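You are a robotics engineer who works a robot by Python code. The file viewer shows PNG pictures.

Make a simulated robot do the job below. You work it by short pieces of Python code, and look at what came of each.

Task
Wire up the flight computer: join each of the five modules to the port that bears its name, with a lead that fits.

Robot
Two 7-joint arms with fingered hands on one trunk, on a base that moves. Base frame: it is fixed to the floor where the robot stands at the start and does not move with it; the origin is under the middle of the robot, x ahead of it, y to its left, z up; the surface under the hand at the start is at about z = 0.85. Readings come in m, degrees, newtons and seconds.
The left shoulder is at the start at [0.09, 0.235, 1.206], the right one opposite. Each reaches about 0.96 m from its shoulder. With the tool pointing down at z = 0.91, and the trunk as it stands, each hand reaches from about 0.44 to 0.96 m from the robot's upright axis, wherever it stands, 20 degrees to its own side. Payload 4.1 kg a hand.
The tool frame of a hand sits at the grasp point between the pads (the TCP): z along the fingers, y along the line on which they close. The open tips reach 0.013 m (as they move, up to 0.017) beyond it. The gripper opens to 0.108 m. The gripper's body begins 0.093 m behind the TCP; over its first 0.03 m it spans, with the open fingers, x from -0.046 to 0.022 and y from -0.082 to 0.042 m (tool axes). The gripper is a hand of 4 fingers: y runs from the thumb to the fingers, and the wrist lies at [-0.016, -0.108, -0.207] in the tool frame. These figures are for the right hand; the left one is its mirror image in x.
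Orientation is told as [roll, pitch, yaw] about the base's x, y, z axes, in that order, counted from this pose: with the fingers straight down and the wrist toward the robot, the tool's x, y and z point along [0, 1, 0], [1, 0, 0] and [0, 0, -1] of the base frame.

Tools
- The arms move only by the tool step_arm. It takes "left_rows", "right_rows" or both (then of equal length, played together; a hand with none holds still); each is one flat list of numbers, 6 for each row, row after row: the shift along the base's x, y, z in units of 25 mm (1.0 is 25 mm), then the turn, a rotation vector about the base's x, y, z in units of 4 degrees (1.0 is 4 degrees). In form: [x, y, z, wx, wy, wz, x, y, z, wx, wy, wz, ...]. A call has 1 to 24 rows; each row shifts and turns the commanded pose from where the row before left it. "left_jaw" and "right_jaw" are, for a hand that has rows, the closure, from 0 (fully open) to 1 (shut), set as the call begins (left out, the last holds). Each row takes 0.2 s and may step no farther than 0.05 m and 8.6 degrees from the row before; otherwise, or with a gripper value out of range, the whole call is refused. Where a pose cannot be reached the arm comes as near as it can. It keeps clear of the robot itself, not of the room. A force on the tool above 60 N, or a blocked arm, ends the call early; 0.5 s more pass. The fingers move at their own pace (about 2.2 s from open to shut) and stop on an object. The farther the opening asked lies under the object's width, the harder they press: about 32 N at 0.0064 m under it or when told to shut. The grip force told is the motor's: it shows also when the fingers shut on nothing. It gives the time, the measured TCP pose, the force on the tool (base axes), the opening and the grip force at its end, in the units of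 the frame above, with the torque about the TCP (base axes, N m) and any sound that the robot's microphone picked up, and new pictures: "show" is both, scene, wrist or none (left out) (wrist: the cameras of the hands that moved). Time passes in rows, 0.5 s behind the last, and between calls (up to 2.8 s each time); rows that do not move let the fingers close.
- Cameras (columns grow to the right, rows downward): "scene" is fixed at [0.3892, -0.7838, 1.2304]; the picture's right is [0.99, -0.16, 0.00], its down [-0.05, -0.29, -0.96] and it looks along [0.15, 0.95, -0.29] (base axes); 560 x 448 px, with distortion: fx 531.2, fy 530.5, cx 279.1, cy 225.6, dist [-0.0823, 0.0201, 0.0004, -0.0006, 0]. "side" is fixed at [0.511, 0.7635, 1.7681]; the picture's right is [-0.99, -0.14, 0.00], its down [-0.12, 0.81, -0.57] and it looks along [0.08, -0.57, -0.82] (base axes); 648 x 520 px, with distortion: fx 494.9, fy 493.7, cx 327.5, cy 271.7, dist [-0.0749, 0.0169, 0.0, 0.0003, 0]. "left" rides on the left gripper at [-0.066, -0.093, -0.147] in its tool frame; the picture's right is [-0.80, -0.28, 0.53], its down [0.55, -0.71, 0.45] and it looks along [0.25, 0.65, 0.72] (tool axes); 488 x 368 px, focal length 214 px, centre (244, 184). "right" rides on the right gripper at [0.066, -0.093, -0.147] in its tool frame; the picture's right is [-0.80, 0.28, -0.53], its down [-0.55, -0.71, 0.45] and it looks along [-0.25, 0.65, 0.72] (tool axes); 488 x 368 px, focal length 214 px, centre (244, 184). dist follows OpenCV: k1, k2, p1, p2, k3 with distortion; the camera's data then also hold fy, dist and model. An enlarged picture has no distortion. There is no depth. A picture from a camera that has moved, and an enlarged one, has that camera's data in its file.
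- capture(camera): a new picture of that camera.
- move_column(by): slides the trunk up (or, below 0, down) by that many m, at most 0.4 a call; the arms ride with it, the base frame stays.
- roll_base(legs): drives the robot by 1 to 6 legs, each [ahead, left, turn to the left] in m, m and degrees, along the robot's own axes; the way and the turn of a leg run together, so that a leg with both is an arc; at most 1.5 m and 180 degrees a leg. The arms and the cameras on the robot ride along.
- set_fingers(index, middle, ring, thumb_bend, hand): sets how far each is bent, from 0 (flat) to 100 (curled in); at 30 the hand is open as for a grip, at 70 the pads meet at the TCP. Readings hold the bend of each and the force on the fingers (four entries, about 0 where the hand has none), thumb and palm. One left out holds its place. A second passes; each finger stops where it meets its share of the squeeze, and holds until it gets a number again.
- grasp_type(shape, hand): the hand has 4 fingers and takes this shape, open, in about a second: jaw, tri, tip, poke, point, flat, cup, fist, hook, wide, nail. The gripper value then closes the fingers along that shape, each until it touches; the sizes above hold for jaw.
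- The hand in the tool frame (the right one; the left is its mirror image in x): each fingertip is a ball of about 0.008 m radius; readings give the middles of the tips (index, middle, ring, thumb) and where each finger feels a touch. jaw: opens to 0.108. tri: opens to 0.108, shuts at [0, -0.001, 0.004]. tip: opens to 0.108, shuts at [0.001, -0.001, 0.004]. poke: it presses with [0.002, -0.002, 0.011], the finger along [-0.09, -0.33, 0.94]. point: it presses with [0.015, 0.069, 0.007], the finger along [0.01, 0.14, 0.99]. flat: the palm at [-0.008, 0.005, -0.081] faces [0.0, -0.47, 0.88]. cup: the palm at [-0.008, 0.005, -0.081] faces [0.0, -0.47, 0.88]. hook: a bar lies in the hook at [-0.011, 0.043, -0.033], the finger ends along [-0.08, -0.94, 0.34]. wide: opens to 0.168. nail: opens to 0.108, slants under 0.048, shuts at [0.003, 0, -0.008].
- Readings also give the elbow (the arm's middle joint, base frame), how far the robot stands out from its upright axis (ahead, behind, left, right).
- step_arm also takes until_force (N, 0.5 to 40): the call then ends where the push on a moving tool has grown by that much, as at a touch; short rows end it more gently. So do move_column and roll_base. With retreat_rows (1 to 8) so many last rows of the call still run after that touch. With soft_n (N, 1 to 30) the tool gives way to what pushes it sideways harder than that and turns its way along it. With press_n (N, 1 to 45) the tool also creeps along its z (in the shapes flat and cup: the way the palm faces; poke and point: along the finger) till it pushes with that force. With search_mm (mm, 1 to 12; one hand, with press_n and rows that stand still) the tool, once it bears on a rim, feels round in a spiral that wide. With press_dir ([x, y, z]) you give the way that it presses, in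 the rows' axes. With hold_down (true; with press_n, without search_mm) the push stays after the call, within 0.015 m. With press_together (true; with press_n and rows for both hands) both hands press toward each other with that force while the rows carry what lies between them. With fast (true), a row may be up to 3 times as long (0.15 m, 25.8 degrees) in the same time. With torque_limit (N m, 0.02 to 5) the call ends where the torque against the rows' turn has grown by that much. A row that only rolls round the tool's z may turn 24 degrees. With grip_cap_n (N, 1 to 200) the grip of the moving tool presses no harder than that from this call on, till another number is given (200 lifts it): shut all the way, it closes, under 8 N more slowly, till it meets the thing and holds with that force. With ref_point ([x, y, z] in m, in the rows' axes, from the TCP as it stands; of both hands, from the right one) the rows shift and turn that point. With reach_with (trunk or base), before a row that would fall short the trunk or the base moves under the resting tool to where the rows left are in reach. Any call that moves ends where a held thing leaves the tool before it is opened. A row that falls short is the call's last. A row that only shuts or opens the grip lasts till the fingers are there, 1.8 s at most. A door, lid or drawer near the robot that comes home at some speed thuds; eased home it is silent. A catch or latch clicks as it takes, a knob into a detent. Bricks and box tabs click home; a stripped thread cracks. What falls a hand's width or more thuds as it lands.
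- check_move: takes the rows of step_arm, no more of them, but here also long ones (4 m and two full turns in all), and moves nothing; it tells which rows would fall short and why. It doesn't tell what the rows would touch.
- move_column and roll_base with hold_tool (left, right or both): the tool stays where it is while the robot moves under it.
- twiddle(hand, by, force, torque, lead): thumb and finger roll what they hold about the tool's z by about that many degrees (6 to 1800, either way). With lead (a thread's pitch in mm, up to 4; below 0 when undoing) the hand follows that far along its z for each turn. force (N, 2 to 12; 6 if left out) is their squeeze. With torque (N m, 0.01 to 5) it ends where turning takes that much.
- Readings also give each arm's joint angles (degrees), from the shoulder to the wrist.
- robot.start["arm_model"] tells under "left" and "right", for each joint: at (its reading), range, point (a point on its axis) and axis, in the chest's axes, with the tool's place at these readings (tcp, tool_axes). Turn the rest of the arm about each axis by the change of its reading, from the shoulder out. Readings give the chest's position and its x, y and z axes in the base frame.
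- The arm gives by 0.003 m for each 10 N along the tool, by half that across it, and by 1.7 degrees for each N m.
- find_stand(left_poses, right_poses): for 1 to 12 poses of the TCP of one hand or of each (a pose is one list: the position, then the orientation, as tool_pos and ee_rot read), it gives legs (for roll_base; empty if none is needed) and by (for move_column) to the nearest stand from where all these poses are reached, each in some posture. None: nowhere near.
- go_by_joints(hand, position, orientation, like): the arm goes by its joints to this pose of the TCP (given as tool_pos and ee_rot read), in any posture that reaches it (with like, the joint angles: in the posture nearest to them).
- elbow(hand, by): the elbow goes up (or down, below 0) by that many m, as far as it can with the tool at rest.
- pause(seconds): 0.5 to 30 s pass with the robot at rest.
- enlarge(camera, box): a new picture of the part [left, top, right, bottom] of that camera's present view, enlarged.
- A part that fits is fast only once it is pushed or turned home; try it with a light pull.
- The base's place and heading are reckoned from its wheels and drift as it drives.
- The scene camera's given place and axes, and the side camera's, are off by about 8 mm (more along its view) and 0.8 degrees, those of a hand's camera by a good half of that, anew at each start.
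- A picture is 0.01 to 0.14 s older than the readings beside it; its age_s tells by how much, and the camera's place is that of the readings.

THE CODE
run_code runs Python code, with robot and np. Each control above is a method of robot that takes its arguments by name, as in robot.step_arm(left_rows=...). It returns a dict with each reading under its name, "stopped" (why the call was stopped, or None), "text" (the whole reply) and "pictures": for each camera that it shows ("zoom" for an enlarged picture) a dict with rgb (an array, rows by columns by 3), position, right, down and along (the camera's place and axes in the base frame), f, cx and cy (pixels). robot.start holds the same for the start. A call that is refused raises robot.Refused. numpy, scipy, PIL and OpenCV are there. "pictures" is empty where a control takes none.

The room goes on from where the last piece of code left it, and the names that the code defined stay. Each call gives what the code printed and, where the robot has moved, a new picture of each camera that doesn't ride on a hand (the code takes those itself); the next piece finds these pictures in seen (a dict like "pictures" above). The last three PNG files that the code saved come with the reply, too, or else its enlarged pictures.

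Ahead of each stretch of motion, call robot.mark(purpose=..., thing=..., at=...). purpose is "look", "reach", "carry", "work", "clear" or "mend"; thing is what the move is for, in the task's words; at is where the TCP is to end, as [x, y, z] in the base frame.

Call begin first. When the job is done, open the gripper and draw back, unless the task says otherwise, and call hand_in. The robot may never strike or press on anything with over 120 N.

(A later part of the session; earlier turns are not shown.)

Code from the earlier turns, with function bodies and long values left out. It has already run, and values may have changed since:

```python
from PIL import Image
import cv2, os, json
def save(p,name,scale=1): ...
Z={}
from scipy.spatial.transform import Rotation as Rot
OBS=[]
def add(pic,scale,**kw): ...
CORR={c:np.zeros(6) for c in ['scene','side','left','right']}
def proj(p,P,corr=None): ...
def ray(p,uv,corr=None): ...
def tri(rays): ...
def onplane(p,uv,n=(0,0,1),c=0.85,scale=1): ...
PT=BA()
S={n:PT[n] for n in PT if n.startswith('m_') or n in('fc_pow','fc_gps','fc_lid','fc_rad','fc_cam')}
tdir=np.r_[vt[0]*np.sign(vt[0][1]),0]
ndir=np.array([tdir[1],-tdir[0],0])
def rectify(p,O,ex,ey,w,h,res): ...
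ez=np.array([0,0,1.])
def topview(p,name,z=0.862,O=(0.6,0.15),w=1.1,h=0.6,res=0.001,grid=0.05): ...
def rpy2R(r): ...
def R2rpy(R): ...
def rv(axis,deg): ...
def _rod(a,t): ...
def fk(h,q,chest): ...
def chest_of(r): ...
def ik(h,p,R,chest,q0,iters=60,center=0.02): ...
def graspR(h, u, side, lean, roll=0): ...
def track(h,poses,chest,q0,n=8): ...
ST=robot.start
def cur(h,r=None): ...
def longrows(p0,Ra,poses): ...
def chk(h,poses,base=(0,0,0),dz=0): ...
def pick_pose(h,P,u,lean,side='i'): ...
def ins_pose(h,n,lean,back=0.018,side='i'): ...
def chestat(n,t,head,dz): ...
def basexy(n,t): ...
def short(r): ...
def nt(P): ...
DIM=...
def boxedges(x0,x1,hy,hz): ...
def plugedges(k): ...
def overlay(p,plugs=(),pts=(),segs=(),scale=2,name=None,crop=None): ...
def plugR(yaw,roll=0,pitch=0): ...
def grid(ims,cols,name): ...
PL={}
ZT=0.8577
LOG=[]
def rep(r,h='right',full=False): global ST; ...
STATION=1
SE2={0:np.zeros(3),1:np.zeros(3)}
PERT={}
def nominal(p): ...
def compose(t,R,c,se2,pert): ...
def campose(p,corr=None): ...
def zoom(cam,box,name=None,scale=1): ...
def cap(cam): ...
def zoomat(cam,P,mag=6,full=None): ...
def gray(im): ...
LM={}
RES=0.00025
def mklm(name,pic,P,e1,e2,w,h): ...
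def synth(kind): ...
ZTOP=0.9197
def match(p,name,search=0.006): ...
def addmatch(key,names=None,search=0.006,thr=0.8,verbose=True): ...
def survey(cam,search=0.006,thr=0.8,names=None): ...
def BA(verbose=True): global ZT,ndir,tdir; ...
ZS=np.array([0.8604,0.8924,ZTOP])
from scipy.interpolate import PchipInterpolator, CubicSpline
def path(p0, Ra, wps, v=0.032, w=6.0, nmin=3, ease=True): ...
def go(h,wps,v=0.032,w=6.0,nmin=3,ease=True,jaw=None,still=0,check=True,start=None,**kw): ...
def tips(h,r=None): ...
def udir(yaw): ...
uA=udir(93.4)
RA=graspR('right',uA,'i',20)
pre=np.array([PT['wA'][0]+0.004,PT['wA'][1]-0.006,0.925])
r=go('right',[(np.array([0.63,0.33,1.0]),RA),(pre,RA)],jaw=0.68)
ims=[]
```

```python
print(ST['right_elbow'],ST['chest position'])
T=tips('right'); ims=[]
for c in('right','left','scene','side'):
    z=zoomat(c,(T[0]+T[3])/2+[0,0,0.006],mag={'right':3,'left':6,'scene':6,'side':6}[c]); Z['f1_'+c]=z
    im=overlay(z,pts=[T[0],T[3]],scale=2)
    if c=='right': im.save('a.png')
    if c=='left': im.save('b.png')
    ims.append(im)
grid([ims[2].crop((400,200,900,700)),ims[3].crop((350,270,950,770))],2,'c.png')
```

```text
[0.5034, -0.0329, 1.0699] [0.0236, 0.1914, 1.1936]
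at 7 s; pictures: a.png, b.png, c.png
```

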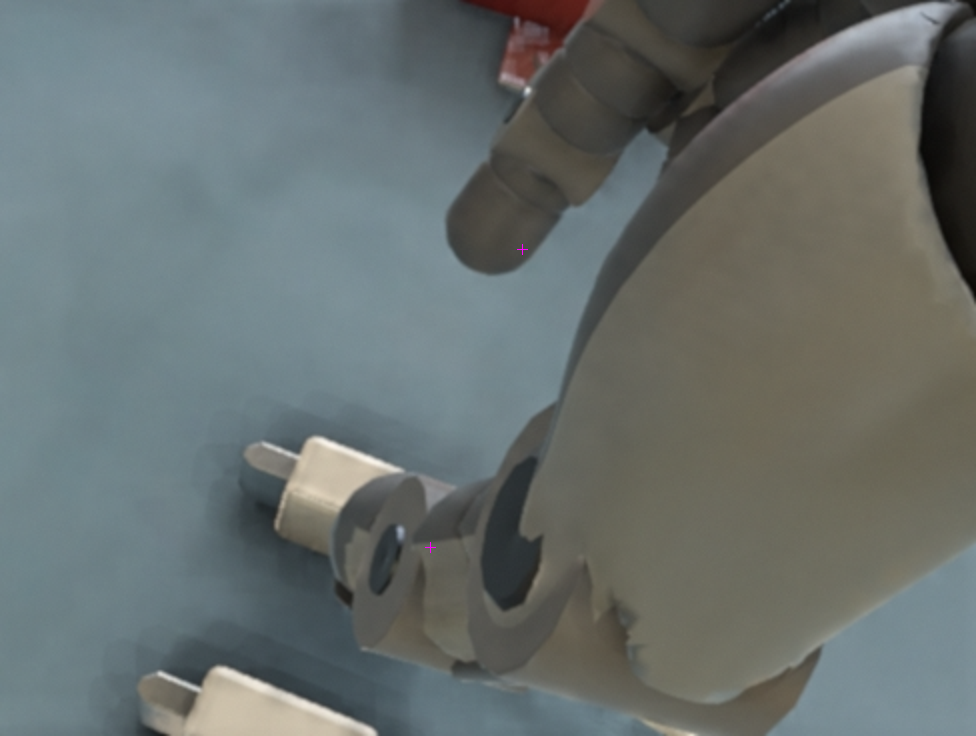

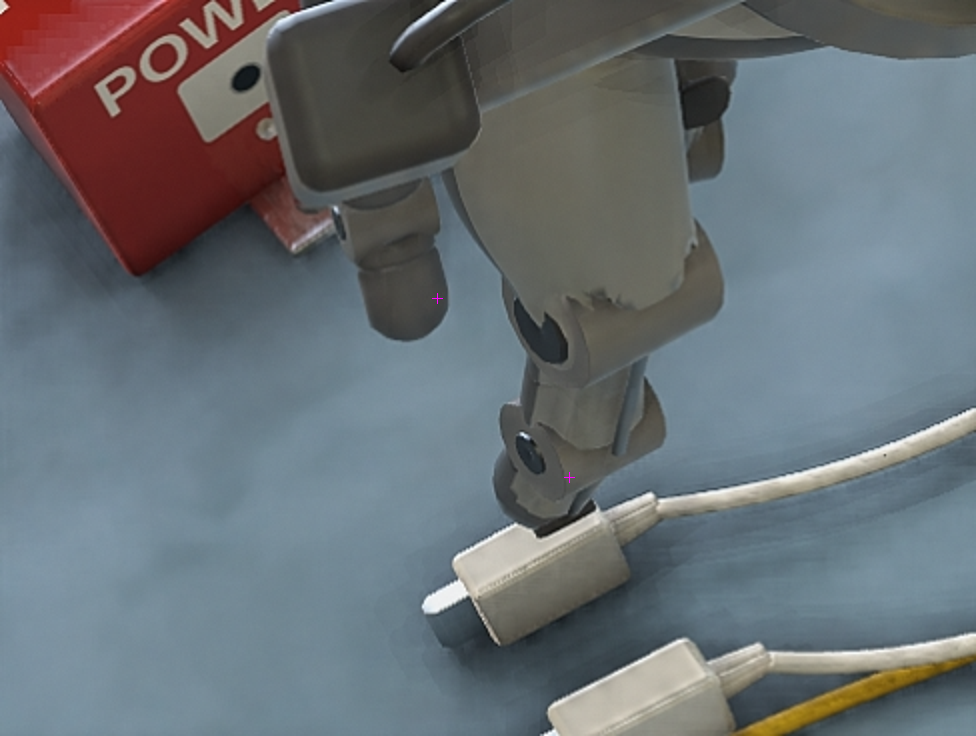

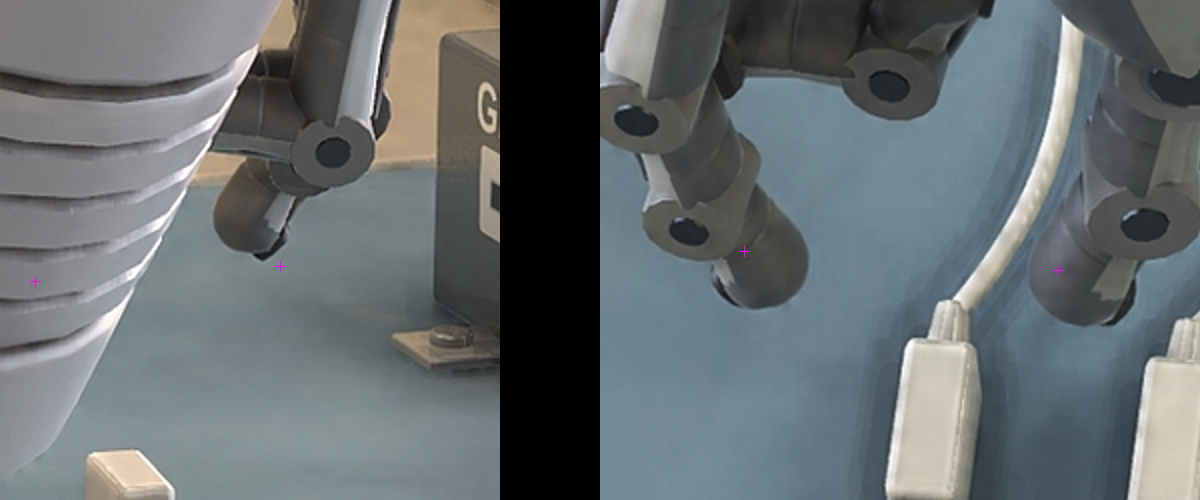

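```python
import inspect
KNOWN={}
_src='''
def BA(verbose=True):
    cnt={}
    for o in OBS: cnt.setdefault(o[1],set()).add(Z[o[0]]['pose'])
    names=sorted(n for n in cnt if len(cnt[n])>1 or n in KNOWN); idx={n:i for i,n in enumerate(names)}
    obs=[o for o in OBS if o[1] in idx]
    poses=sorted({Z[o[0]]['pose'] for o in obs}); pi={n:i for i,n in enumerate(poses)}
    pp={Z[o[0]]['pose']:Z[o[0]] for o in obs}; nom=[nominal(pp[n]) for n in poses]
    cams=list(CORR); sts=sorted(SE2)
    o_se=24;o_z=o_se+3*len(sts);o_p=o_z+3;o_P=o_p+6*len(poses)
    xy=np.array([[(o[2][0]-Z[o[0]]['cx'])/Z[o[0]]['f'],(o[2][1]-Z[o[0]]['cy'])/Z[o[0]]['f']] for o in obs]); w=np.array([min(Z[o[0]]['f'],2500)/(0.6 if o[1] in LM else 1.2) for o in obs])
    oi=np.array([pi[Z[o[0]]['pose']] for o in obs]); oj=np.array([idx[o[1]] for o in obs])
    sig=np.r_[np.tile([.008]*3+[.012]*3,2),np.tile([.0035]*3+[.007]*3,2)]
    sig=np.r_[sig,np.concatenate([[1e-6]*3 if s==1 else [.006,.006,.01] for s in sts]),[1,1,1],np.tile([PSIG[0]]*3+[PSIG[1]]*3,len(poses))]
    grp=[(idx[n],0 if n[-3:] in('_tl','_tr') else 1 if n in S else 2) for n in names if n[-3:] in('_tl','_tr') or n in S or n.startswith('t_')]
    gi=np.array([g[0] for g in grp]); gk=np.array([g[1] for g in grp])
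    ki=np.array([idx[n] for n in KNOWN if n in idx],int); kP=np.array([KNOWN[n] for n in KNOWN if n in idx]).reshape(-1,3)
    ci_=np.array([cams.index(pp[n]['cam']) for n in poses]); hand=(ci_>=2); si_=np.array([sts.index(pp[n]['st'] if hand[i] else 0) for i,n in enumerate(poses)])
    t0=np.array([a for a,_ in nom]); R0=np.array([b for _,b in nom])
    def res(x):
        c=x[:24].reshape(4,6)[ci_]; pe=x[o_p:o_P].reshape(-1,6)*hand[:,None]; se=x[o_se:o_z].reshape(-1,3)[si_]
        T=t0+np.einsum('nij,nj->ni',R0,c[:,:3])+pe[:,:3]; RR=Rot.from_rotvec(pe[:,3:]).as_matrix()@R0@Rot.from_rotvec(c[:,3:]).as_matrix()
        Rz=Rot.from_rotvec(se[:,2:]*ez).as_matrix(); T=np.einsum('nij,nj->ni',Rz,T)+np.c_[se[:,:2],0*se[:,0]]; RR=Rz@RR
        P=x[o_P:].reshape(-1,3)
        q=np.einsum('ni,nij->nj',P[oj]-T[oi],RR[oi]); e=(q[:,:2]/q[:,2:]-xy)*w[:,None]
        pr=x[:o_P]/sig; pr[o_z:o_p]=0
        return np.r_[e.ravel(),pr,(P[gi,2]-x[o_z+gk])/0.0002,((P[ki]-kP)/KSIG).ravel()]
    x=np.r_[np.concatenate([CORR[c] for c in cams]),np.concatenate([SE2[s] for s in sts]),ZS,np.concatenate([PERT.get(n,np.zeros(6)) for n in poses]),np.concatenate([PT[n] for n in names])]
    no=2*len(obs); rowpt=np.r_[np.repeat(oj,2),-np.ones(o_P,int),gi,np.repeat(ki,3)]; rr=np.where(rowpt>=0)[0]
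    for it in range(10):
        r0=res(x); J=np.zeros((len(r0),len(x)))
        for k in range(o_P):
            d=x.copy(); d[k]+=1e-7; J[:,k]=(res(d)-r0)/1e-7
        for a in range(3):
            d=x.copy(); d[o_P+a::3]+=1e-7; dr=(res(d)-r0)/1e-7; J[rr,o_P+3*rowpt[rr]+a]=dr[rr]
        ww=np.ones(len(r0)); ww[:no]=1/np.sqrt(1+(r0[:no]/2.5)**2) if it>1 else 1
        Jw=J*ww[:,None]**2; Hh=Jw.T@J; dx=-np.linalg.solve(Hh+1e-3*np.eye(len(x)),Jw.T@r0); x+=dx
        if it>2 and np.abs(dx).max()<5e-6: break
    for i,c in enumerate(cams): CORR[c]=x[6*i:6*i+6].copy()
    for i,s in enumerate(sts): SE2[s]=x[o_se+3*i:o_se+3*i+3].copy()
    for i,n in enumerate(poses): PERT[n]=x[o_p+6*i:o_p+6*i+6].copy()
    ZS[:]=x[o_z:o_p]
    for n in names: PT[n]=x[o_P:].reshape(-1,3)[idx[n]].copy()
    for n in S: S[n]=PT[n]
    global ndir,tdir,ZT
    A=np.array(list(S.values())); c=A.mean(0); u,s_,vt=np.linalg.svd(A[:,:2]-c[:2]); tdir=np.r_[vt[0]*np.sign(vt[0][1]),0]; ndir=np.array([tdir[1],-tdir[0],0]); ZT=ZS[0]-0.0027
    r=res(x); sd=np.sqrt(np.diag(np.linalg.inv(Hh+1e-3*np.eye(len(x)))))
    if verbose>1:
        for i,c in enumerate(cams): print(c,np.round(CORR[c][:3]*1000,1),np.round(np.degrees(CORR[c][3:]),2),'sd',np.round(sd[6*i:6*i+3]*1000,1))
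        for n in poses:
            if pp[n]['cam'] in('left','right'): print('  pert',n,np.round(PERT[n][:3]*1000,1),np.round(np.degrees(PERT[n][3:]),2))
        print('  known',{n:np.round((PT[n]-KNOWN[n])*1000,1) for n in KNOWN if n in idx})
    if verbose:
        print('BA ZS',ZS,'sdz %.4f'%sd[o_z],'rms %.2f'%np.sqrt(np.mean(r[:no]**2)),'row %.2f'%np.degrees(np.arctan2(ndir[1],ndir[0])),'fc_lid',S['fc_lid'])
        big=[(o[0],o[1],np.round(r[2*i:2*i+2],1)) for i,o in enumerate(obs) if np.hypot(*r[2*i:2*i+2])>5]
        if big: print('big',big[:8])
'''
exec(_src); PSIG=[.0003,.001]; KSIG=0.0006
KNOWN['i1']=T[0].copy(); KNOWN['th1']=T[3].copy(); PT.update(i1=T[0].copy(),th1=T[3].copy())
add('f1_right',2,i1=(492,228)); add('f1_left',2,i1=(406,298),th1=(538,486)); add('f1_scene',2,i1=(648,420)); add('f1_side',2,i1=(511,530),th1=(828,546))
print('triangulated',tri([ray(Z[o[0]],o[2]) for o in OBS if o[1]=='i1'])-T[0],tri([ray(Z[o[0]],o[2]) for o in OBS if o[1]=='th1'])-T[3])
BA(2); print(PT['wA'],PT['wB'],ZT)
```

```text
triangulated [-0.0048  0.0052  0.0088] [-0.0046  0.0049  0.0087]
scene [ -3.9  -2.  -12.1] [-0.27 -0.55  0.07] sd [2.7 2.2 2.2]
side [ 4.2 -2.  -7.1] [ 0.26 -0.06 -0.05] sd [3.7 1.4 2.1]
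left [ 7.6 -1.2  5.3] [-0.05 -0.06  0.2 ] sd [1.4 1.3 1. ]
right [7.8 0.3 7.1] [-0.1   0.56 -0.14] sd [0.8 0.9 0.9]
  pert left0 [-0.2  0.   0.1] [-0.02  0.01 -0.02]
  pert left@3.1 [ 0.2  0.  -0.1] [ 0.04 -0.01  0.02]
  pert left@6.8 [-0.  -0.1 -0. ] [-0.02  0.01 -0.01]
  pert right0 [ 0.2 -0.  -0.1] [-0.05 -0.03 -0.01]
  pert right@3.1 [-0.3 -0.   0.1] [0.01 0.04 0.02]
  pert right@6.8 [ 0.1 -0.  -0. ] [ 0.03 -0.   -0.02]
  known {'i1': array([0. , 0.3, 0.3]), 'th1': array([-0.3,  0.1, -0.1])}
BA ZS [0.8537 0.886  0.916 ] sdz 0.0008 rms 0.35 row 8.58 fc_lid [0.7984 0.1829 0.886 ]
[0.6306 0.395  0.8706] [0.5907 0.3928 0.8707] 0.8509528466502602
at 7 s; pictures: none, as the robot has not moved
```

```python
def mount(pic,r,h):
    p,R=cur(h,r); t,Rc=nominal(pic); return R.T@(t-p),R.T@Rc
print(mount(robot.start['pictures']['right'],robot.start,'right')[0],mount(cap('right'),ST,'right')[0])
def tipstroke(h,c,u,e,W,T,R,finger,along=-0.002,s=None,phis=(0,15,30,48),gap=0.0035):
    # c: plug centre; e: way it is to fall; finger: 0 index, 3 thumb. Gives TCP poses.
    piv=np.array([c[0],c[1],ZT])+e*T/2+u*along; s=s or W-0.0035
    off=R@np.array(ST[h+'_fingertips'][finger]); a=T+0.008
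    pts=[piv+e*(-a-gap)+ez*(s+0.018),piv+e*(-a-gap)+ez*(s-0.0005)]
    for ph in np.radians(phis): pts.append(piv+e*(-a*np.cos(ph)+s*np.sin(ph))+ez*(a*np.sin(ph)+s*np.cos(ph)))
    return [(p-off,R) for p in pts]
def play(h,poses,jaw=None,start=None,**kw):
    p0,Ra=start or cur(h)
    for i in range(0,len(poses),24):
        a={h+'_rows':longrows(p0,Ra,poses[i:i+24])}
        if jaw is not None and i==0: a[h+'_jaw']=float(jaw)
        r=rep(robot.step_arm(**a,**kw),h); p0,Ra=poses[min(i+23,len(poses)-1)]
        if r['stopped']: break
    p,R=cur(h); print('   err mm',np.round((p-poses[-1][0])*1000,1),'deg',np.round(np.degrees(Rot.from_matrix(R@poses[-1][1].T).as_rotvec()),2),'rows',len(poses))
    return r
def views(P,name='a.png',cams=('right','left','scene','side'),mags=None,plugs=(),pts=(),tag='v',segs=()):
    ims=[]; mags={**{'right':2.5,'left':6,'scene':6,'side':6},**(mags or {})}
    for c in cams:
        z=zoomat(c,P,mag=mags[c])
        if z is None: print('no view',c); continue
        Z[tag+'_'+c]=z; sc=600/z['rgb'].shape[1]; z['sc']=sc; z['off']=np.array([600*(len(ims)%2),482*(len(ims)//2)])
        im=overlay(z,plugs=plugs,pts=pts,segs=segs,scale=sc); G=Image.new('RGB',(600,482)); G.paste(im,(0,0)); ims.append(G)
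    grid(ims,2,name)
uA=udir(93.8); eA=udir(3.8); RA=graspR('right',uA,'i',20)
robot.mark(purpose='work',thing='white lead (CAMERA), first plug: tip it flat',at=[0.66,0.392,0.88])
wp=tipstroke('right',PT['wA'],uA,eA,0.020,0.011,RA,3)
p0,Ra=cur('right')
poses=path(p0,Ra,wp[:2],v=0.012)+wp[2:]
print(np.array([p for p,_ in poses]))
r=play('right',poses)
views(PT['wA']+[0.005,0,0],pts=list(tips('right')[[0,3]]))
```

```text
[ 0.0652 -0.0924 -0.1465] [ 0.068  -0.0945 -0.147 ]
[[0.6325 0.3922 0.9214]
 [0.6355 0.3929 0.9128]
 [0.6381 0.3936 0.9025]
 [0.6393 0.3939 0.892 ]
 [0.6394 0.3939 0.8815]
 [0.6394 0.3939 0.8741]
 [0.6394 0.3939 0.8709]
 [0.6429 0.3941 0.8714]
 [0.6478 0.3944 0.8757]
 [0.6536 0.3948 0.8787]
 [0.6614 0.3953 0.88  ]]
t 9.4 stopped None | pos [0.6591 0.3967 0.8798] rot [20.2, 0.1, 3.5] F [0.8, 0.5, -0.9] T [0.04, 0.03, -0.02] w 0.0355 grip 0.1
    right joints allow a turn about the tool's z of : [120.0, -50.0]
   err mm [-2.3  1.4 -0.2] deg [ 0.19  0.11 -0.3 ] rows 11
at 9 s; pictures: scene, side, a.png
```

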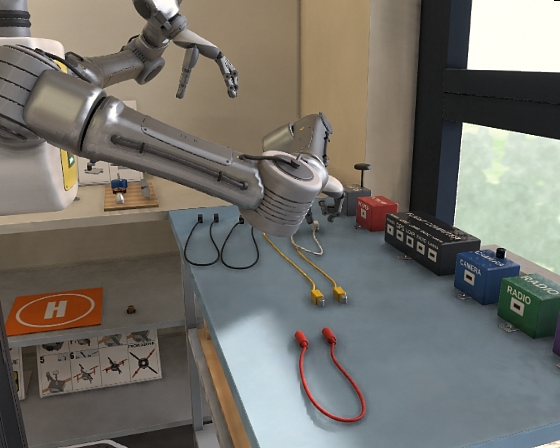

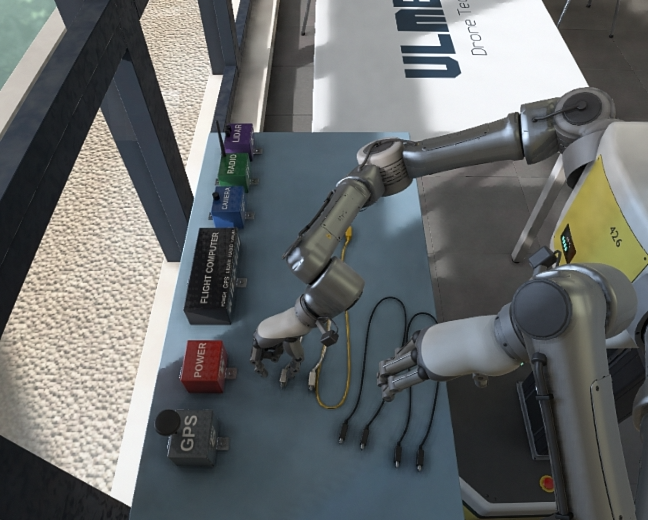

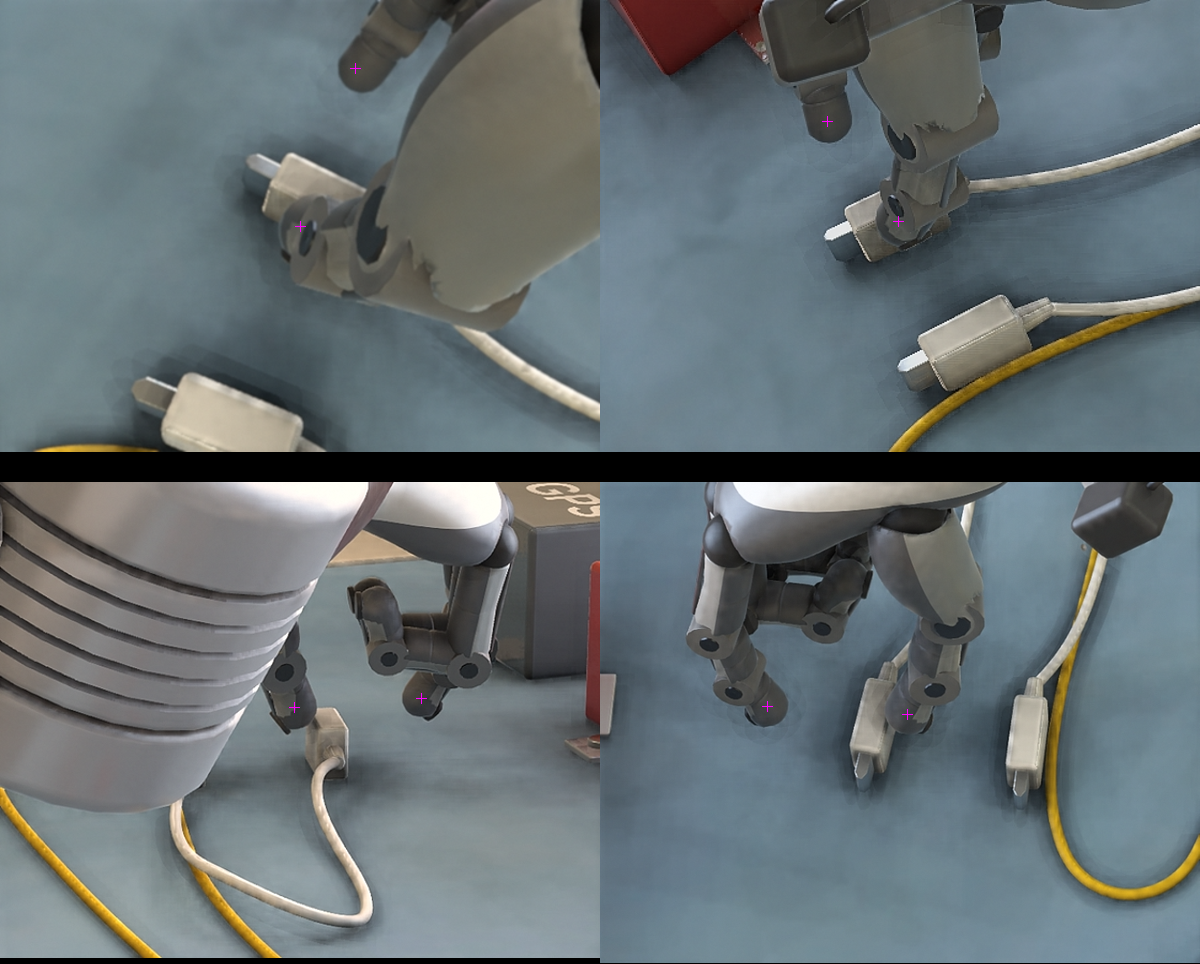

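```python
MOUNT={h:mount(robot.start['pictures'][h],robot.start,h) for h in('left','right')}
print(MOUNT['right'][0],MOUNT['left'][0],mount(Z['right@3.1:fc_lid'],LOG[1],'right')[0],mount(Z['left@3.1:fc_lid'],LOG[1],'left')[0])
def toolof(pic):
    t,Rc=nominal(pic); mt,mR=MOUNT[pic['cam']]; R=Rc@mR.T; return t-R@mt,R
def cur(h,r=None):
    if r is not None: return np.array(r[h+'_tool_pos'],float),rpy2R(r[h+'_ee_rot'])
    return toolof(cap(h))
def tips(h):
    p,R=cur(h); return p+np.array(ST[h+'_fingertips'])@R.T
p1,R1=toolof(Z['f1_right']); print('settled then',p1,R2rpy(R1),'now',cur('right')[0],R2rpy(cur('right')[1]))
ft=np.array(LOG[2]['right_fingertips']); KNOWN['i1']=p1+R1@ft[0]; KNOWN['th1']=p1+R1@ft[3]
BA(2); print(ZT,PT['wA'])
T=tips('right')
views(PT['wA']+[0.016,0,0],pts=list(T[[0,3]]),plugs=[('w',np.array([PT['wA'][0]+0.012,PT['wA'][1],ZT+0.01]),plugR(93.8,90))],mags={'right':2.2})
```

```text
[ 0.0652 -0.0924 -0.1465] [-0.0659 -0.0924 -0.1482] [ 0.066  -0.0925 -0.148 ] [-0.0651 -0.0932 -0.1482]
settled then [0.6289 0.3942 0.9278] [19.7856 -0.1766  3.5838] now [0.6588 0.3967 0.8802] [20.2683 -0.1386  3.5652]
scene [-5.6 -4.1 -8.5] [-0.26 -0.54  0.04] sd [2.7 2.2 2.2]
side [ 5.6 -1.3 -7.6] [ 0.24 -0.08 -0.03] sd [3.7 1.4 2.1]
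left [5.8 0.3 4.7] [-0.04 -0.1   0.19] sd [1.4 1.3 1. ]
right [ 5.4 -0.3  5.2] [-0.04  0.59 -0.12] sd [0.8 0.9 0.9]
  pert left0 [-0.2  0.   0.1] [-0.02  0.01 -0.02]
  pert left@3.1 [ 0.2  0.  -0.1] [ 0.04 -0.02  0.02]
  pert left@6.8 [-0. -0. -0.] [-0.01  0.01 -0.  ]
  pert right0 [ 0.2 -0.  -0.1] [-0.05 -0.03 -0.01]
  pert right@3.1 [-0.3  0.   0.2] [0.02 0.03 0.03]
  pert right@6.8 [ 0.1 -0.  -0.1] [ 0.02  0.01 -0.02]
  known {'i1': array([0. , 0.1, 0.2]), 'th1': array([-0.2,  0. , -0. ])}
BA ZS [0.8556 0.8879 0.9179] sdz 0.0008 rms 0.35 row 8.58 fc_lid [0.7964 0.1856 0.8879]
0.8528908708068965 [0.629  0.3973 0.8725]
at 9 s; pictures: a.png
```

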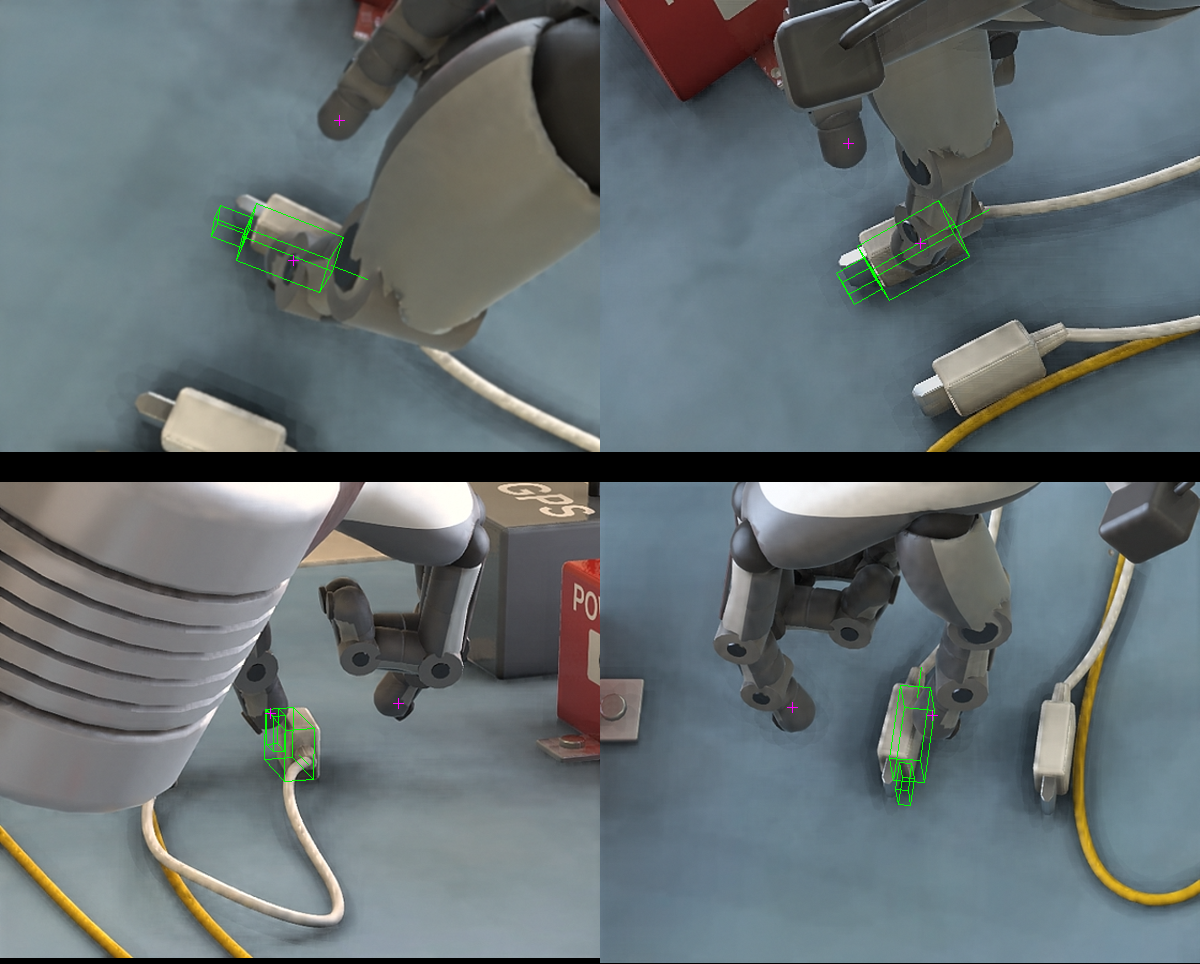

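```python
MOUNT['right']=(np.array([0.0657,-0.0927,-0.1473]),MOUNT['right'][1]); MOUNT['left']=(np.array([-0.0657,-0.0927,-0.1473]),MOUNT['left'][1])
p1,R1=toolof(Z['f1_right']); KNOWN['i1']=p1+R1@ft[0]; KNOWN['th1']=p1+R1@ft[3]; BA(1)
def efit(k,c,R,pics,free=(0,1,5),iters=6,rng=0.003,prior=(0.004,0.12),avoid=(),boot=True,tongue=True,verbose=True):
    # edge fit of a plug model; free: indices of (x,y,z,rx,ry,rz) in base axes
    d=DIM[k]; c=np.array(c,float); R=R.copy(); c0=c.copy(); R00=R.copy(); free=list(free)
    G={}
    for i,p in enumerate(pics): G[i]=cv2.GaussianBlur(np.asarray(p['rgb']).astype(np.float32),(0,0),1.0)
    def samples(t):
        tl=R.T@(t-c); out=[]
        def box(x0,x1,hy,hz,r,skip):
            h=np.array([(x1-x0)/2,hy,hz]); m=np.array([(x0+x1)/2,0,0])
            for ax in range(3):
                a,b=[j for j in range(3) if j!=ax]
                for sa in(-1,1):
                    for sb in(-1,1):
                        va=sa*(tl-m)[a]>h[a]; vb=sb*(tl-m)[b]>h[b]
                        if va==vb: continue
                        if skip and ((a==0 and sa==-1) or a==0 and skip==2): continue
                        for s in np.linspace(-1,1,max(3,int(h[ax]/0.001))):
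                            q=m.copy(); q[ax]+=s*(h[ax]-0.002); q[a]+=sa*(h[a]-r); q[b]+=sb*(h[b]-r)
                            dv=np.eye(3)[ax]; n=np.cross(dv,tl-q); n/=np.linalg.norm(n)
                            if n[a]*sa+n[b]*sb<0: n=-n
                            out.append((q+r*n,n))
        def cyl(x0,x1,r0,r1):
            for s in np.linspace(0,1,max(3,int((x1-x0)/0.002))):
                q=np.array([x0+(x1-x0)*s,0,0]); n=np.cross([1,0,0],tl-q); n/=np.linalg.norm(n)
                for sg in(-1,1): out.append((q+sg*n*(r0+(r1-r0)*s),sg*n))
        def ring(x,r,sg):
            for a in np.linspace(0,2*np.pi,24,endpoint=False):
                rad=np.array([0,np.cos(a),np.sin(a)]); q=np.array([x,0,0])+r*rad; v=tl-q
                if (v@rad>0)==(sg*v[0]>0): continue
                n=np.cross(np.cross([1,0,0],rad),v); n/=np.linalg.norm(n)
                if n@(rad+[sg,0,0])<0: n=-n
                out.append((q,n))
        L=d['L']/2
        if k=='r':
            cyl(-L+.002,L-.002,d['W']/2,d['W']/2); ring(L,d['W']/2-.0002,1); ring(-L,d['W']/2-.0002,-1)
            if tongue: cyl(L+.002,L+d['l']-.003,d['w']/2,d['w']/2)
        else:
            box(-L,L,d['W']/2,d['T']/2,0.0013,0)
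            if tongue: box(L,L+d['l']-0.001,d['w']/2,d['t']/2,0.0001,2)
        res=[]
        for q,n in out:
            v=tl-q; v/=np.linalg.norm(v)
            if q[0]>L+0.0005:   # hidden behind the body, or seen against it?
                ss=q+np.linspace(-0.03,0.03,61)[:,None]*v
                if (np.abs(ss)<[L+.0005,d['W']/2+.0005,d['T']/2+.0005]).all(1).any(): continue
            P=c+R@q; vw=R@v; hid=False
            for A,B,rad in avoid:
                cs=A+np.linspace(0,1,6)[:,None]*(B-A)-P
                if np.linalg.norm(np.cross(cs,vw),axis=1).min()<rad and (cs@vw).max()>-0.004: hid=True
            if not hid: res.append((q,n))
        return res
    for it in range(iters):
        rg=max(0.0008,rng*0.7**it); A=[];b=[];W=[]
        for i,p in enumerate(pics):
            t=campose(p)[0]; sm=samples(t)
            if not sm: continue
            Q=np.array([c+R@q for q,_ in sm]); N=np.array([R@n for _,n in sm]); ds=np.linspace(-rg,rg,31); px=np.linalg.norm(t-c)/p['f']; hh=max(px*1.2,0.0002)
            def look(o):
                uv=proj(p,Q[:,None]+(ds[None,:,None]+o)*N[:,None])-0.5
                return cv2.remap(G[i],uv[...,0].astype(np.float32),uv[...,1].astype(np.float32),cv2.INTER_LINEAR,borderMode=cv2.BORDER_REPLICATE)
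            g=np.linalg.norm(look(hh)-look(-hh),axis=2); sc=np.sqrt(g)*np.exp(-0.5*(ds/(rg*0.9))**2); j=sc.argmax(1)
            for m in range(len(sm)):
                if g[m,j[m]]<8 or j[m] in(0,30): continue
                A.append(np.r_[N[m],np.cross(Q[m]-c,N[m])]); b.append(ds[j[m]]); W.append(min(1,g[m,j[m]]/30))
        A=np.array(A)[:,free];b=np.array(b);W=np.array(W); x=np.zeros(len(free))
        off=np.r_[c-c0,Rot.from_matrix(R@R00.T).as_rotvec()][free]; pr=np.array([prior[0]]*3+[prior[1]]*3)[free]
        for _ in range(6):
            w=W/(1+((b-A@x)/(rg*0.4))**2)/0.0007**2
            x=np.linalg.solve((A*w[:,None]).T@A+np.diag(1/pr**2),(A*w[:,None]).T@b-off/pr**2)
        dx=np.zeros(6); dx[free]=x; c=c+dx[:3]; R=Rot.from_rotvec(dx[3:]).as_matrix()@R
    if verbose: print('fit',k,c,'yaw,pitch,roll',np.round(ypr(R),1),'n',len(b),'inl %.2f'%np.mean(np.abs(b-A@x)<0.0004))
    return (k,c,R)
def ypr(R): e=Rot.from_matrix(R).as_euler('xyz',degrees=True); return np.array([e[2],-e[1],e[0]])
def fingers(h):
    p,R=cur(h); ft=np.array(ST[h+'_fingertips']); out=[]
    for i,sg in((0,1),(3,-1)):
        a=ft[i]; b=a+[0,sg*0.008,-0.02]; c_=b+[0,sg*0.008,-0.03]
        out+=[(p+R@a,p+R@b,0.0095),(p+R@b,p+R@c_,0.012)]
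    return out
def show(tag,plugs=(),pts=(),segs=(),name='a.png',cams=('right','left','scene','side')):
    ims=[]
    for c in cams:
        if tag+'_'+c not in Z: continue
        z=Z[tag+'_'+c]; im=overlay(z,plugs=plugs,pts=pts,segs=segs,scale=z['sc']); G=Image.new('RGB',(600,482)); G.paste(im,(0,0)); ims.append(G)
    grid(ims,2,name)
def pk(key,u,v): z=Z[key]; return (np.array([u,v],float)-z['off'])/z['sc']
a=onplane(Z['v_side'],pk('v_side',878,757),c=ZT+0.02); b=onplane(Z['v_side'],pk('v_side',895,683),c=ZT+0.02); print(a,b)
c0=(a+b)/2-[0.0055,0,0.01]
PL['wA']=efit('w',c0,plugR(90,90),[Z['v_'+c] for c in('right','left','scene','side')],avoid=fingers('right'))
PL['wB']=efit('w',np.r_[PT['wB'][:2],ZT+0.01],plugR(93,90),[Z['v_'+c] for c in('left','side')],avoid=fingers('right'))
show('v',[PL['wA'],PL['wB']])
```

```text
BA ZS [0.8547 0.887  0.917 ] sdz 0.0008 rms 0.35 row 8.57 fc_lid [0.7969 0.1853 0.887 ]
[0.6501 0.4116 0.872 ] [0.6498 0.383  0.872 ]
fit w [0.6451 0.3963 0.862 ] yaw,pitch,roll [88.3 -0.  90. ] n 165 inl 0.79
fit w [0.5895 0.3944 0.862 ] yaw,pitch,roll [91.9  0.  90. ] n 125 inl 0.97
at 9 s; pictures: a.png
```

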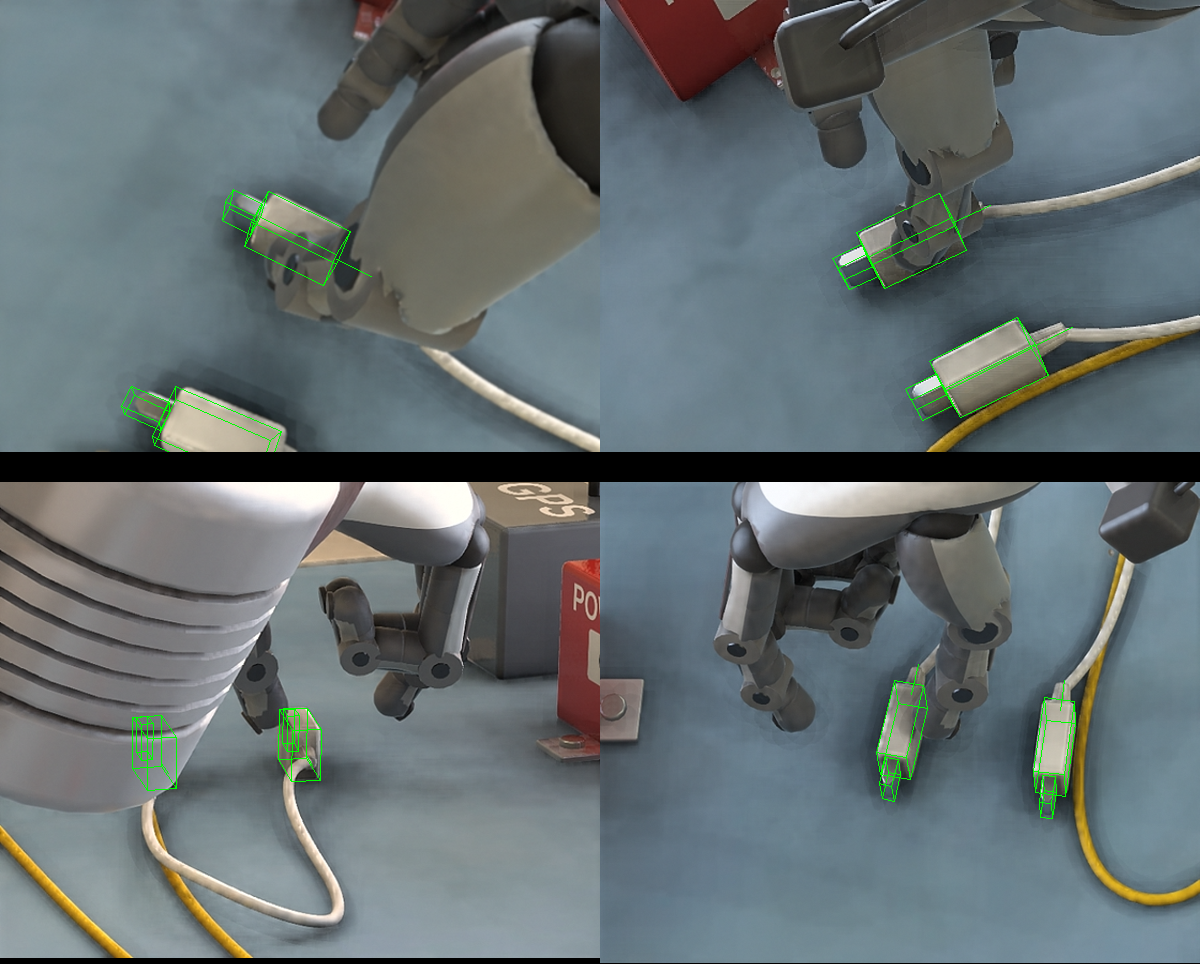

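```python
def widthjaw(w): return float(np.clip(0.68+(0.0355-w)/0.104,0,1))
def tipoff(width,finger):
    # ball centre in the tool frame for an opening (right hand; x is mirrored for the left)
    s=(width+0.0145)/2
    return np.array([-0.0003,-0.0007+s,0.004]) if finger==0 else np.array([-0.001,-0.0007-s,0.0036])
k,cA,_=PL['wA']; uA=udir(88.3); eA=udir(-1.7)
RA=graspR('right',uA,'i',20); RAr=rv(uA,8)@RA
print('thumb above index by',(RAr@(tipoff(.028,3)-tipoff(.028,0)))[2])
piv=np.r_[cA[:2],ZT]+eA*0.0055-uA*0.003
def at_ball(P,R,width,finger=0): return (P-R@tipoff(width,finger),R)
p0,Ra=cur('right')
robot.mark(purpose='work',thing='white lead (CAMERA), first plug: roll it flat',at=[0.66,0.393,0.865])
r=go('right',[(p0+[-0.006,0,0.010],Ra),at_ball(piv-0.002*eA+0.037*ez,RAr,.028),at_ball(piv-0.004*eA+0.031*ez,RAr,.028)],v=0.010,jaw=widthjaw(0.028))
print(ST['right_fingertips'],(tips('right')[0]-piv)*1000)
p0,Ra=cur('right')
r=play('right',[(p0-ez*0.0008*i,Ra) for i in range(1,8)],until_force=1.5)
print(r['text']); print((tips('right')[0]-piv)*1000)
```

```text
thumb above index by 0.006049991690760053
t 11.3 stopped None | pos [0.6261 0.3929 0.8902] rot [20.0, 8.3, -1.8] F [0.4, 0.4, 0.6] T [0.01, 0.02, 0.01] w 0.0261 grip 0.1
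    right joints allow a turn about the tool's z of : [120.0, -60.0]
   err mm [ 0.1 -0.4  0.7] deg [ 0.05 -0.02  0.04] rows 7
[[0.0015, 0.0197, 0.0042], [-0.0096, -0.0042, -0.0504], [-0.0266, -0.0082, -0.0599], [-0.001, -0.0218, 0.0033]] [-4.645   1.5564 32.2918]
t 13.5 stopped stopped in row 7 (right hand): the force on the tool changed by as much as was asked; the commanded pose now lies on the row's line, as far along as the tool got | pos [0.6254 0.3934 0.8878] rot [19.9, 8.1, -1.7] F [-0.5, 0.5, 1.4] T [-0.02, 0.0, 0.02] w 0.0274 grip 0.1
    right_touch : [[-0.0061, 0.0214, 0.0119], None, None, None]
    right joints allow a turn about the tool's z of : [120.0, -60.0]
    stopped in row 7 (right hand) : the force on the tool changed by as much as was asked; the commanded pose now lies on the row's line, as far along as the tool got
   err mm [-1.5  0.8  2.6] deg [-0.04  0.02 -0.09] rows 7
clock: 13.5
left_tool_pos: [0.403, 0.4907, 1.1686]
left_ee_rot: [0.0, 0.1, 8.8]
left_contact_force: [0.6, -0.1, 1.0]
left_wrist_torque: [0.03, -0.02, 0.02]
left_width: 0.1074
left_finger_force: 0.1
left_shape: jaw
left_bend: [30.0, 30.0, 30.0, 30.0]
left_finger forces: [0.0, 0.0, 0.0, 0.0, 0.0, 0.0]
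left_fingertips: [[-0.0088, 0.0607, 0.004], [0.0104, 0.061, 0.0045], [0.0278, 0.0619, 0.0002], [0.0066, -0.0605, 0.0021]]
left_joint angles: [67.1, 75.9, -19.2, 133.2, -93.9, 106.4, -113.0]
left_elbow: [0.2236, 0.7859, 1.2466]
right_tool_pos: [0.6254, 0.3934, 0.8878]
right_ee_rot: [19.9, 8.1, -1.7]
right_contact_force: [-0.5, 0.5, 1.4]
right_wrist_torque: [-0.02, 0.0, 0.02]
right_width: 0.0274
right_finger_force: 0.1
right_shape: tip
right_bend: [60.0, 93.0, 95.0, 60.0]
right_finger forces: [0.8, 0.1, 0.0, 0.0, 0.0, 0.1]
right_fingertips: [[0.0003, 0.02, 0.0034], [-0.0096, -0.0042, -0.0504], [-0.0266, -0.0082, -0.0599], [-0.001, -0.0218, 0.0033]]
right_touch: [[-0.0061, 0.0214, 0.0119], -, -, -]
right_joint angles: [62.4, 20.4, -51.9, 87.9, -142.5, 81.8, -94.8]
right_elbow: [0.495, -0.0206, 1.0479]
right joints allow a turn about the tool's z of: [120.0, -60.0]
trunk travel left (down, up): [-0.699, 0.241]
robot x, y, heading: [0.0195, 0.1908, 8.6]
stands out: [0.684, 0.289, 0.637, 0.353]
chest position: [0.0233, 0.1913, 1.1925]
chest axes: [[0.9884, 0.152, -0.0039], [-0.152, 0.9884, -0.0014], [0.0036, 0.002, 1.0]]
stopped in row 7 (right hand): the force on the tool changed by as much as was asked; the commanded pose now lies on the row's line, as far along as the tool got
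[-5.8124  0.8785 29.5702]
at 13 s; pictures: scene, side
```

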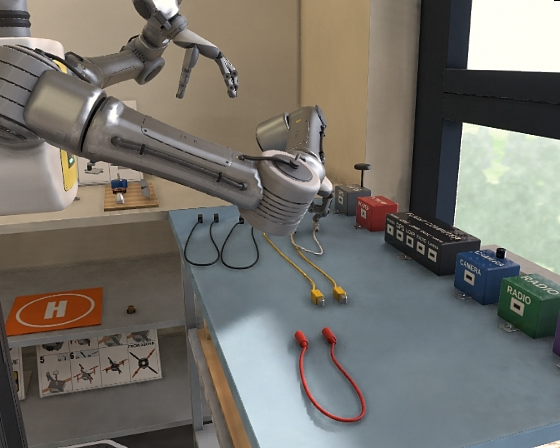

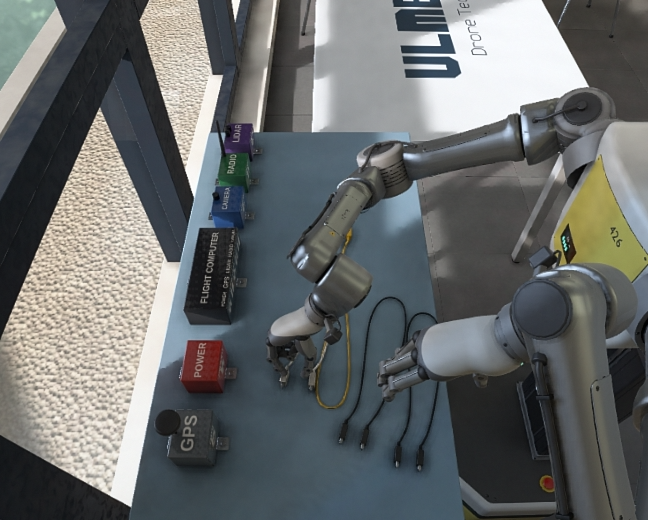

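```python
p,R=cur('right'); tp=p+R@np.array(ST['right_touch'][0]); print((tp-piv)*1000)
views(cA+[0,0,0.012],pts=list(tips('right')[[0,3]])+[tp],mags={'right':3})
z=zoomat('scene',cA+[0,0,0.012],mag=10); save(z,'b.png',2)
```

```text
[-5.9367 -2.2241 19.2975]
at 13 s; pictures: a.png, b.png
```

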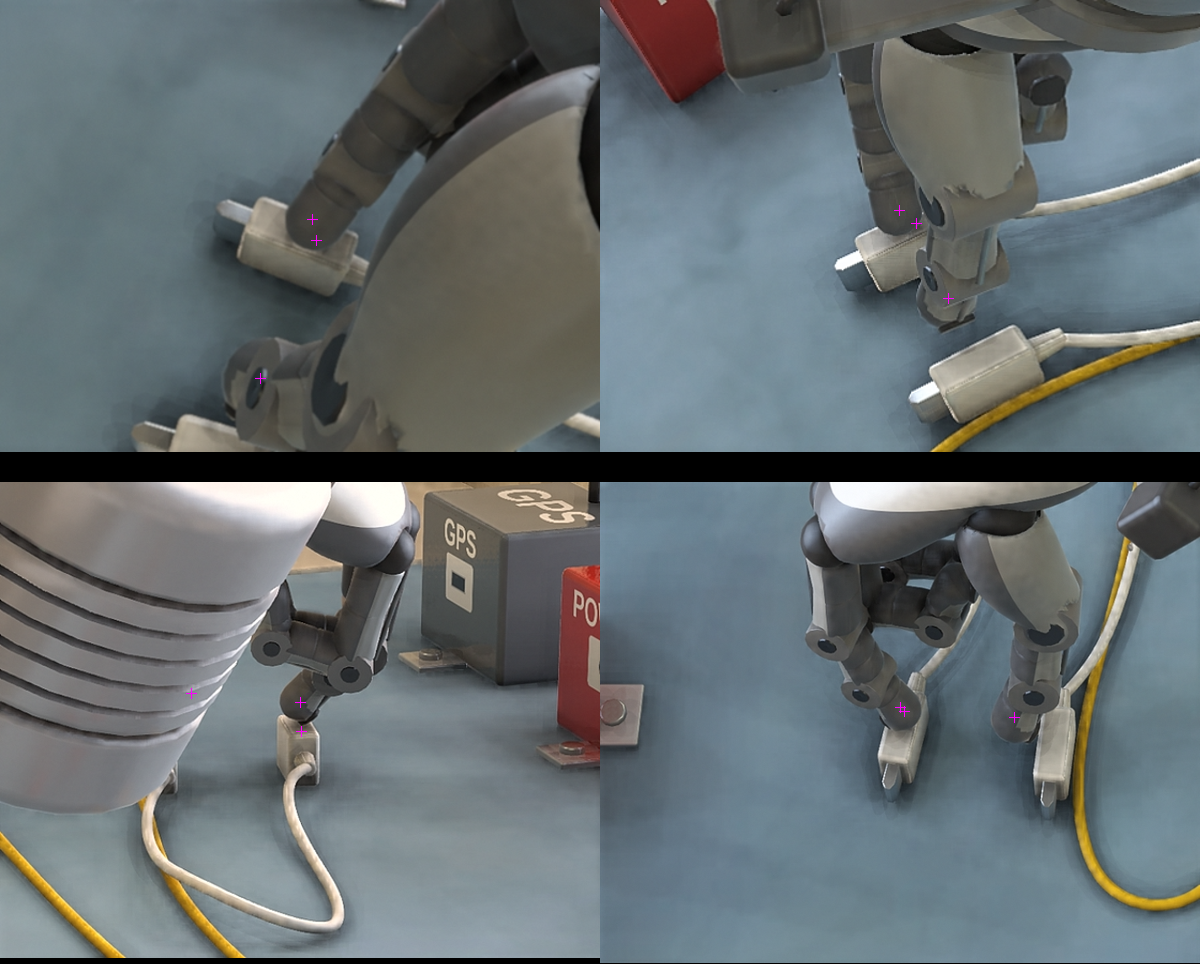

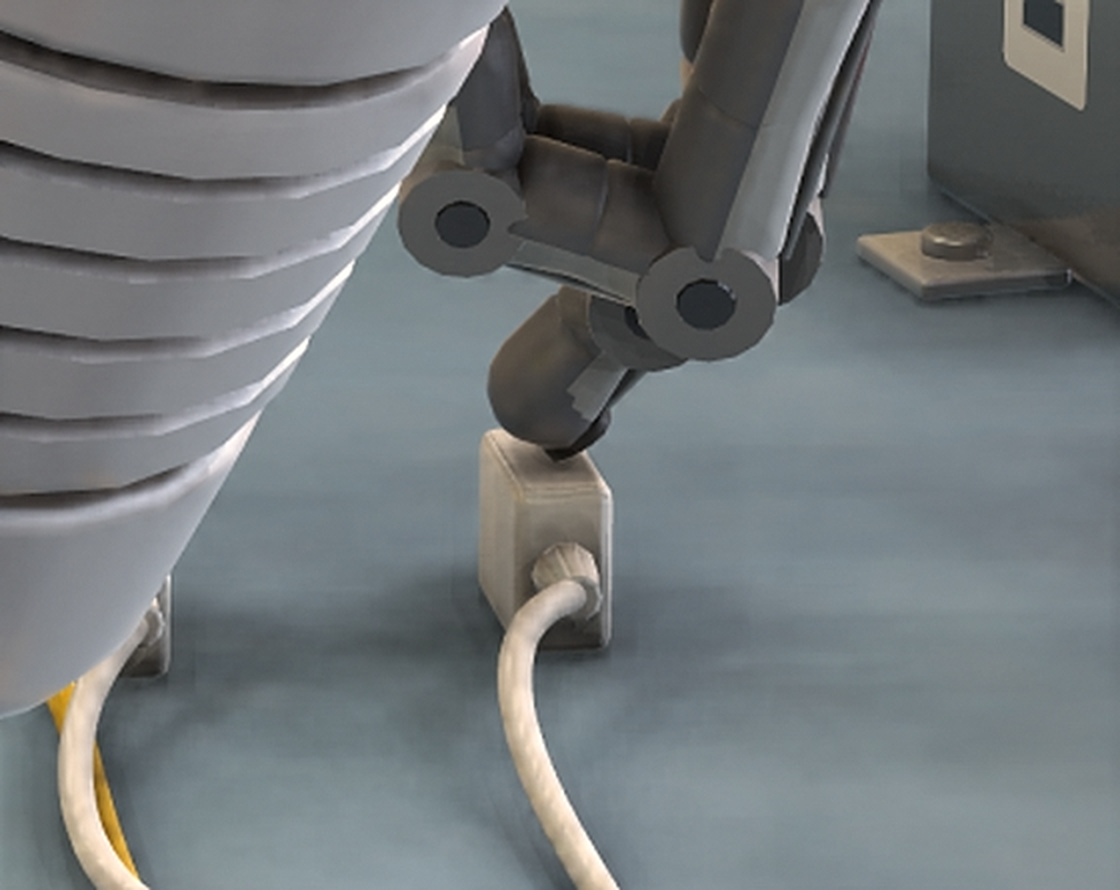

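```python
def cw(v,deg):
    a=np.radians(deg); return np.array([v[0]*np.cos(a)+v[1]*np.sin(a),-v[0]*np.sin(a)+v[1]*np.cos(a)])
b0=tips('right')[0]; bo=np.array([(b0-tp)@eA,(b0-tp)[2]]); n0=np.array([(tp-piv)@eA,(tp-piv)[2]]); al=(b0-piv)@uA
off=np.array(ST['right_fingertips'][0]); poses=[]
for ph in (0,10,20,30,40,50,60,70,76):
    if ph<=40: q=cw(n0,ph)*(1-0.0007/0.02)+bo
    else: q=cw([-0.011,0.0193],ph)*(1-0.0007/0.022)+[0.0038,0.007]
    Rr=rv(uA,8*(1-ph/76))@RA
    poses.append((piv+eA*q[0]+ez*q[1]+uA*al-Rr@off,Rr)); print(ph,q*1000)
r=play('right',poses); print(r.get('right_touch'),r['right_finger forces'])
views(cA+[0.012,0,0.0],pts=list(tips('right')[[0,3]]),mags={'right':2.2})
```

```text
0 [-5.6306 28.8948]
10 [-2.3108 29.5952]
20 [ 1.0801 29.7085]
30 [ 4.4391 29.2312]
40 [ 7.6643 28.178 ]
50 [11.2685 27.1694]
60 [14.6575 25.5661]
70 [17.7165 23.3987]
76 [19.3544 21.8542]
t 15.6 stopped None | pos [0.6509 0.3926 0.8765] rot [19.9, 0.3, -1.5] F [0.2, -0.5, 0.7] T [-0.01, -0.03, 0.03] w 0.0263 grip 0.1
    right joints allow a turn about the tool's z of : [120.0, -60.0]
   err mm [ 0.6  0.6 -0.7] deg [-0.14  0.12  0.17] rows 9
None [0.0, 0.0, 0.1, 0.0, 0.0, 0.0]
at 16 s; pictures: scene, side, a.png
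```

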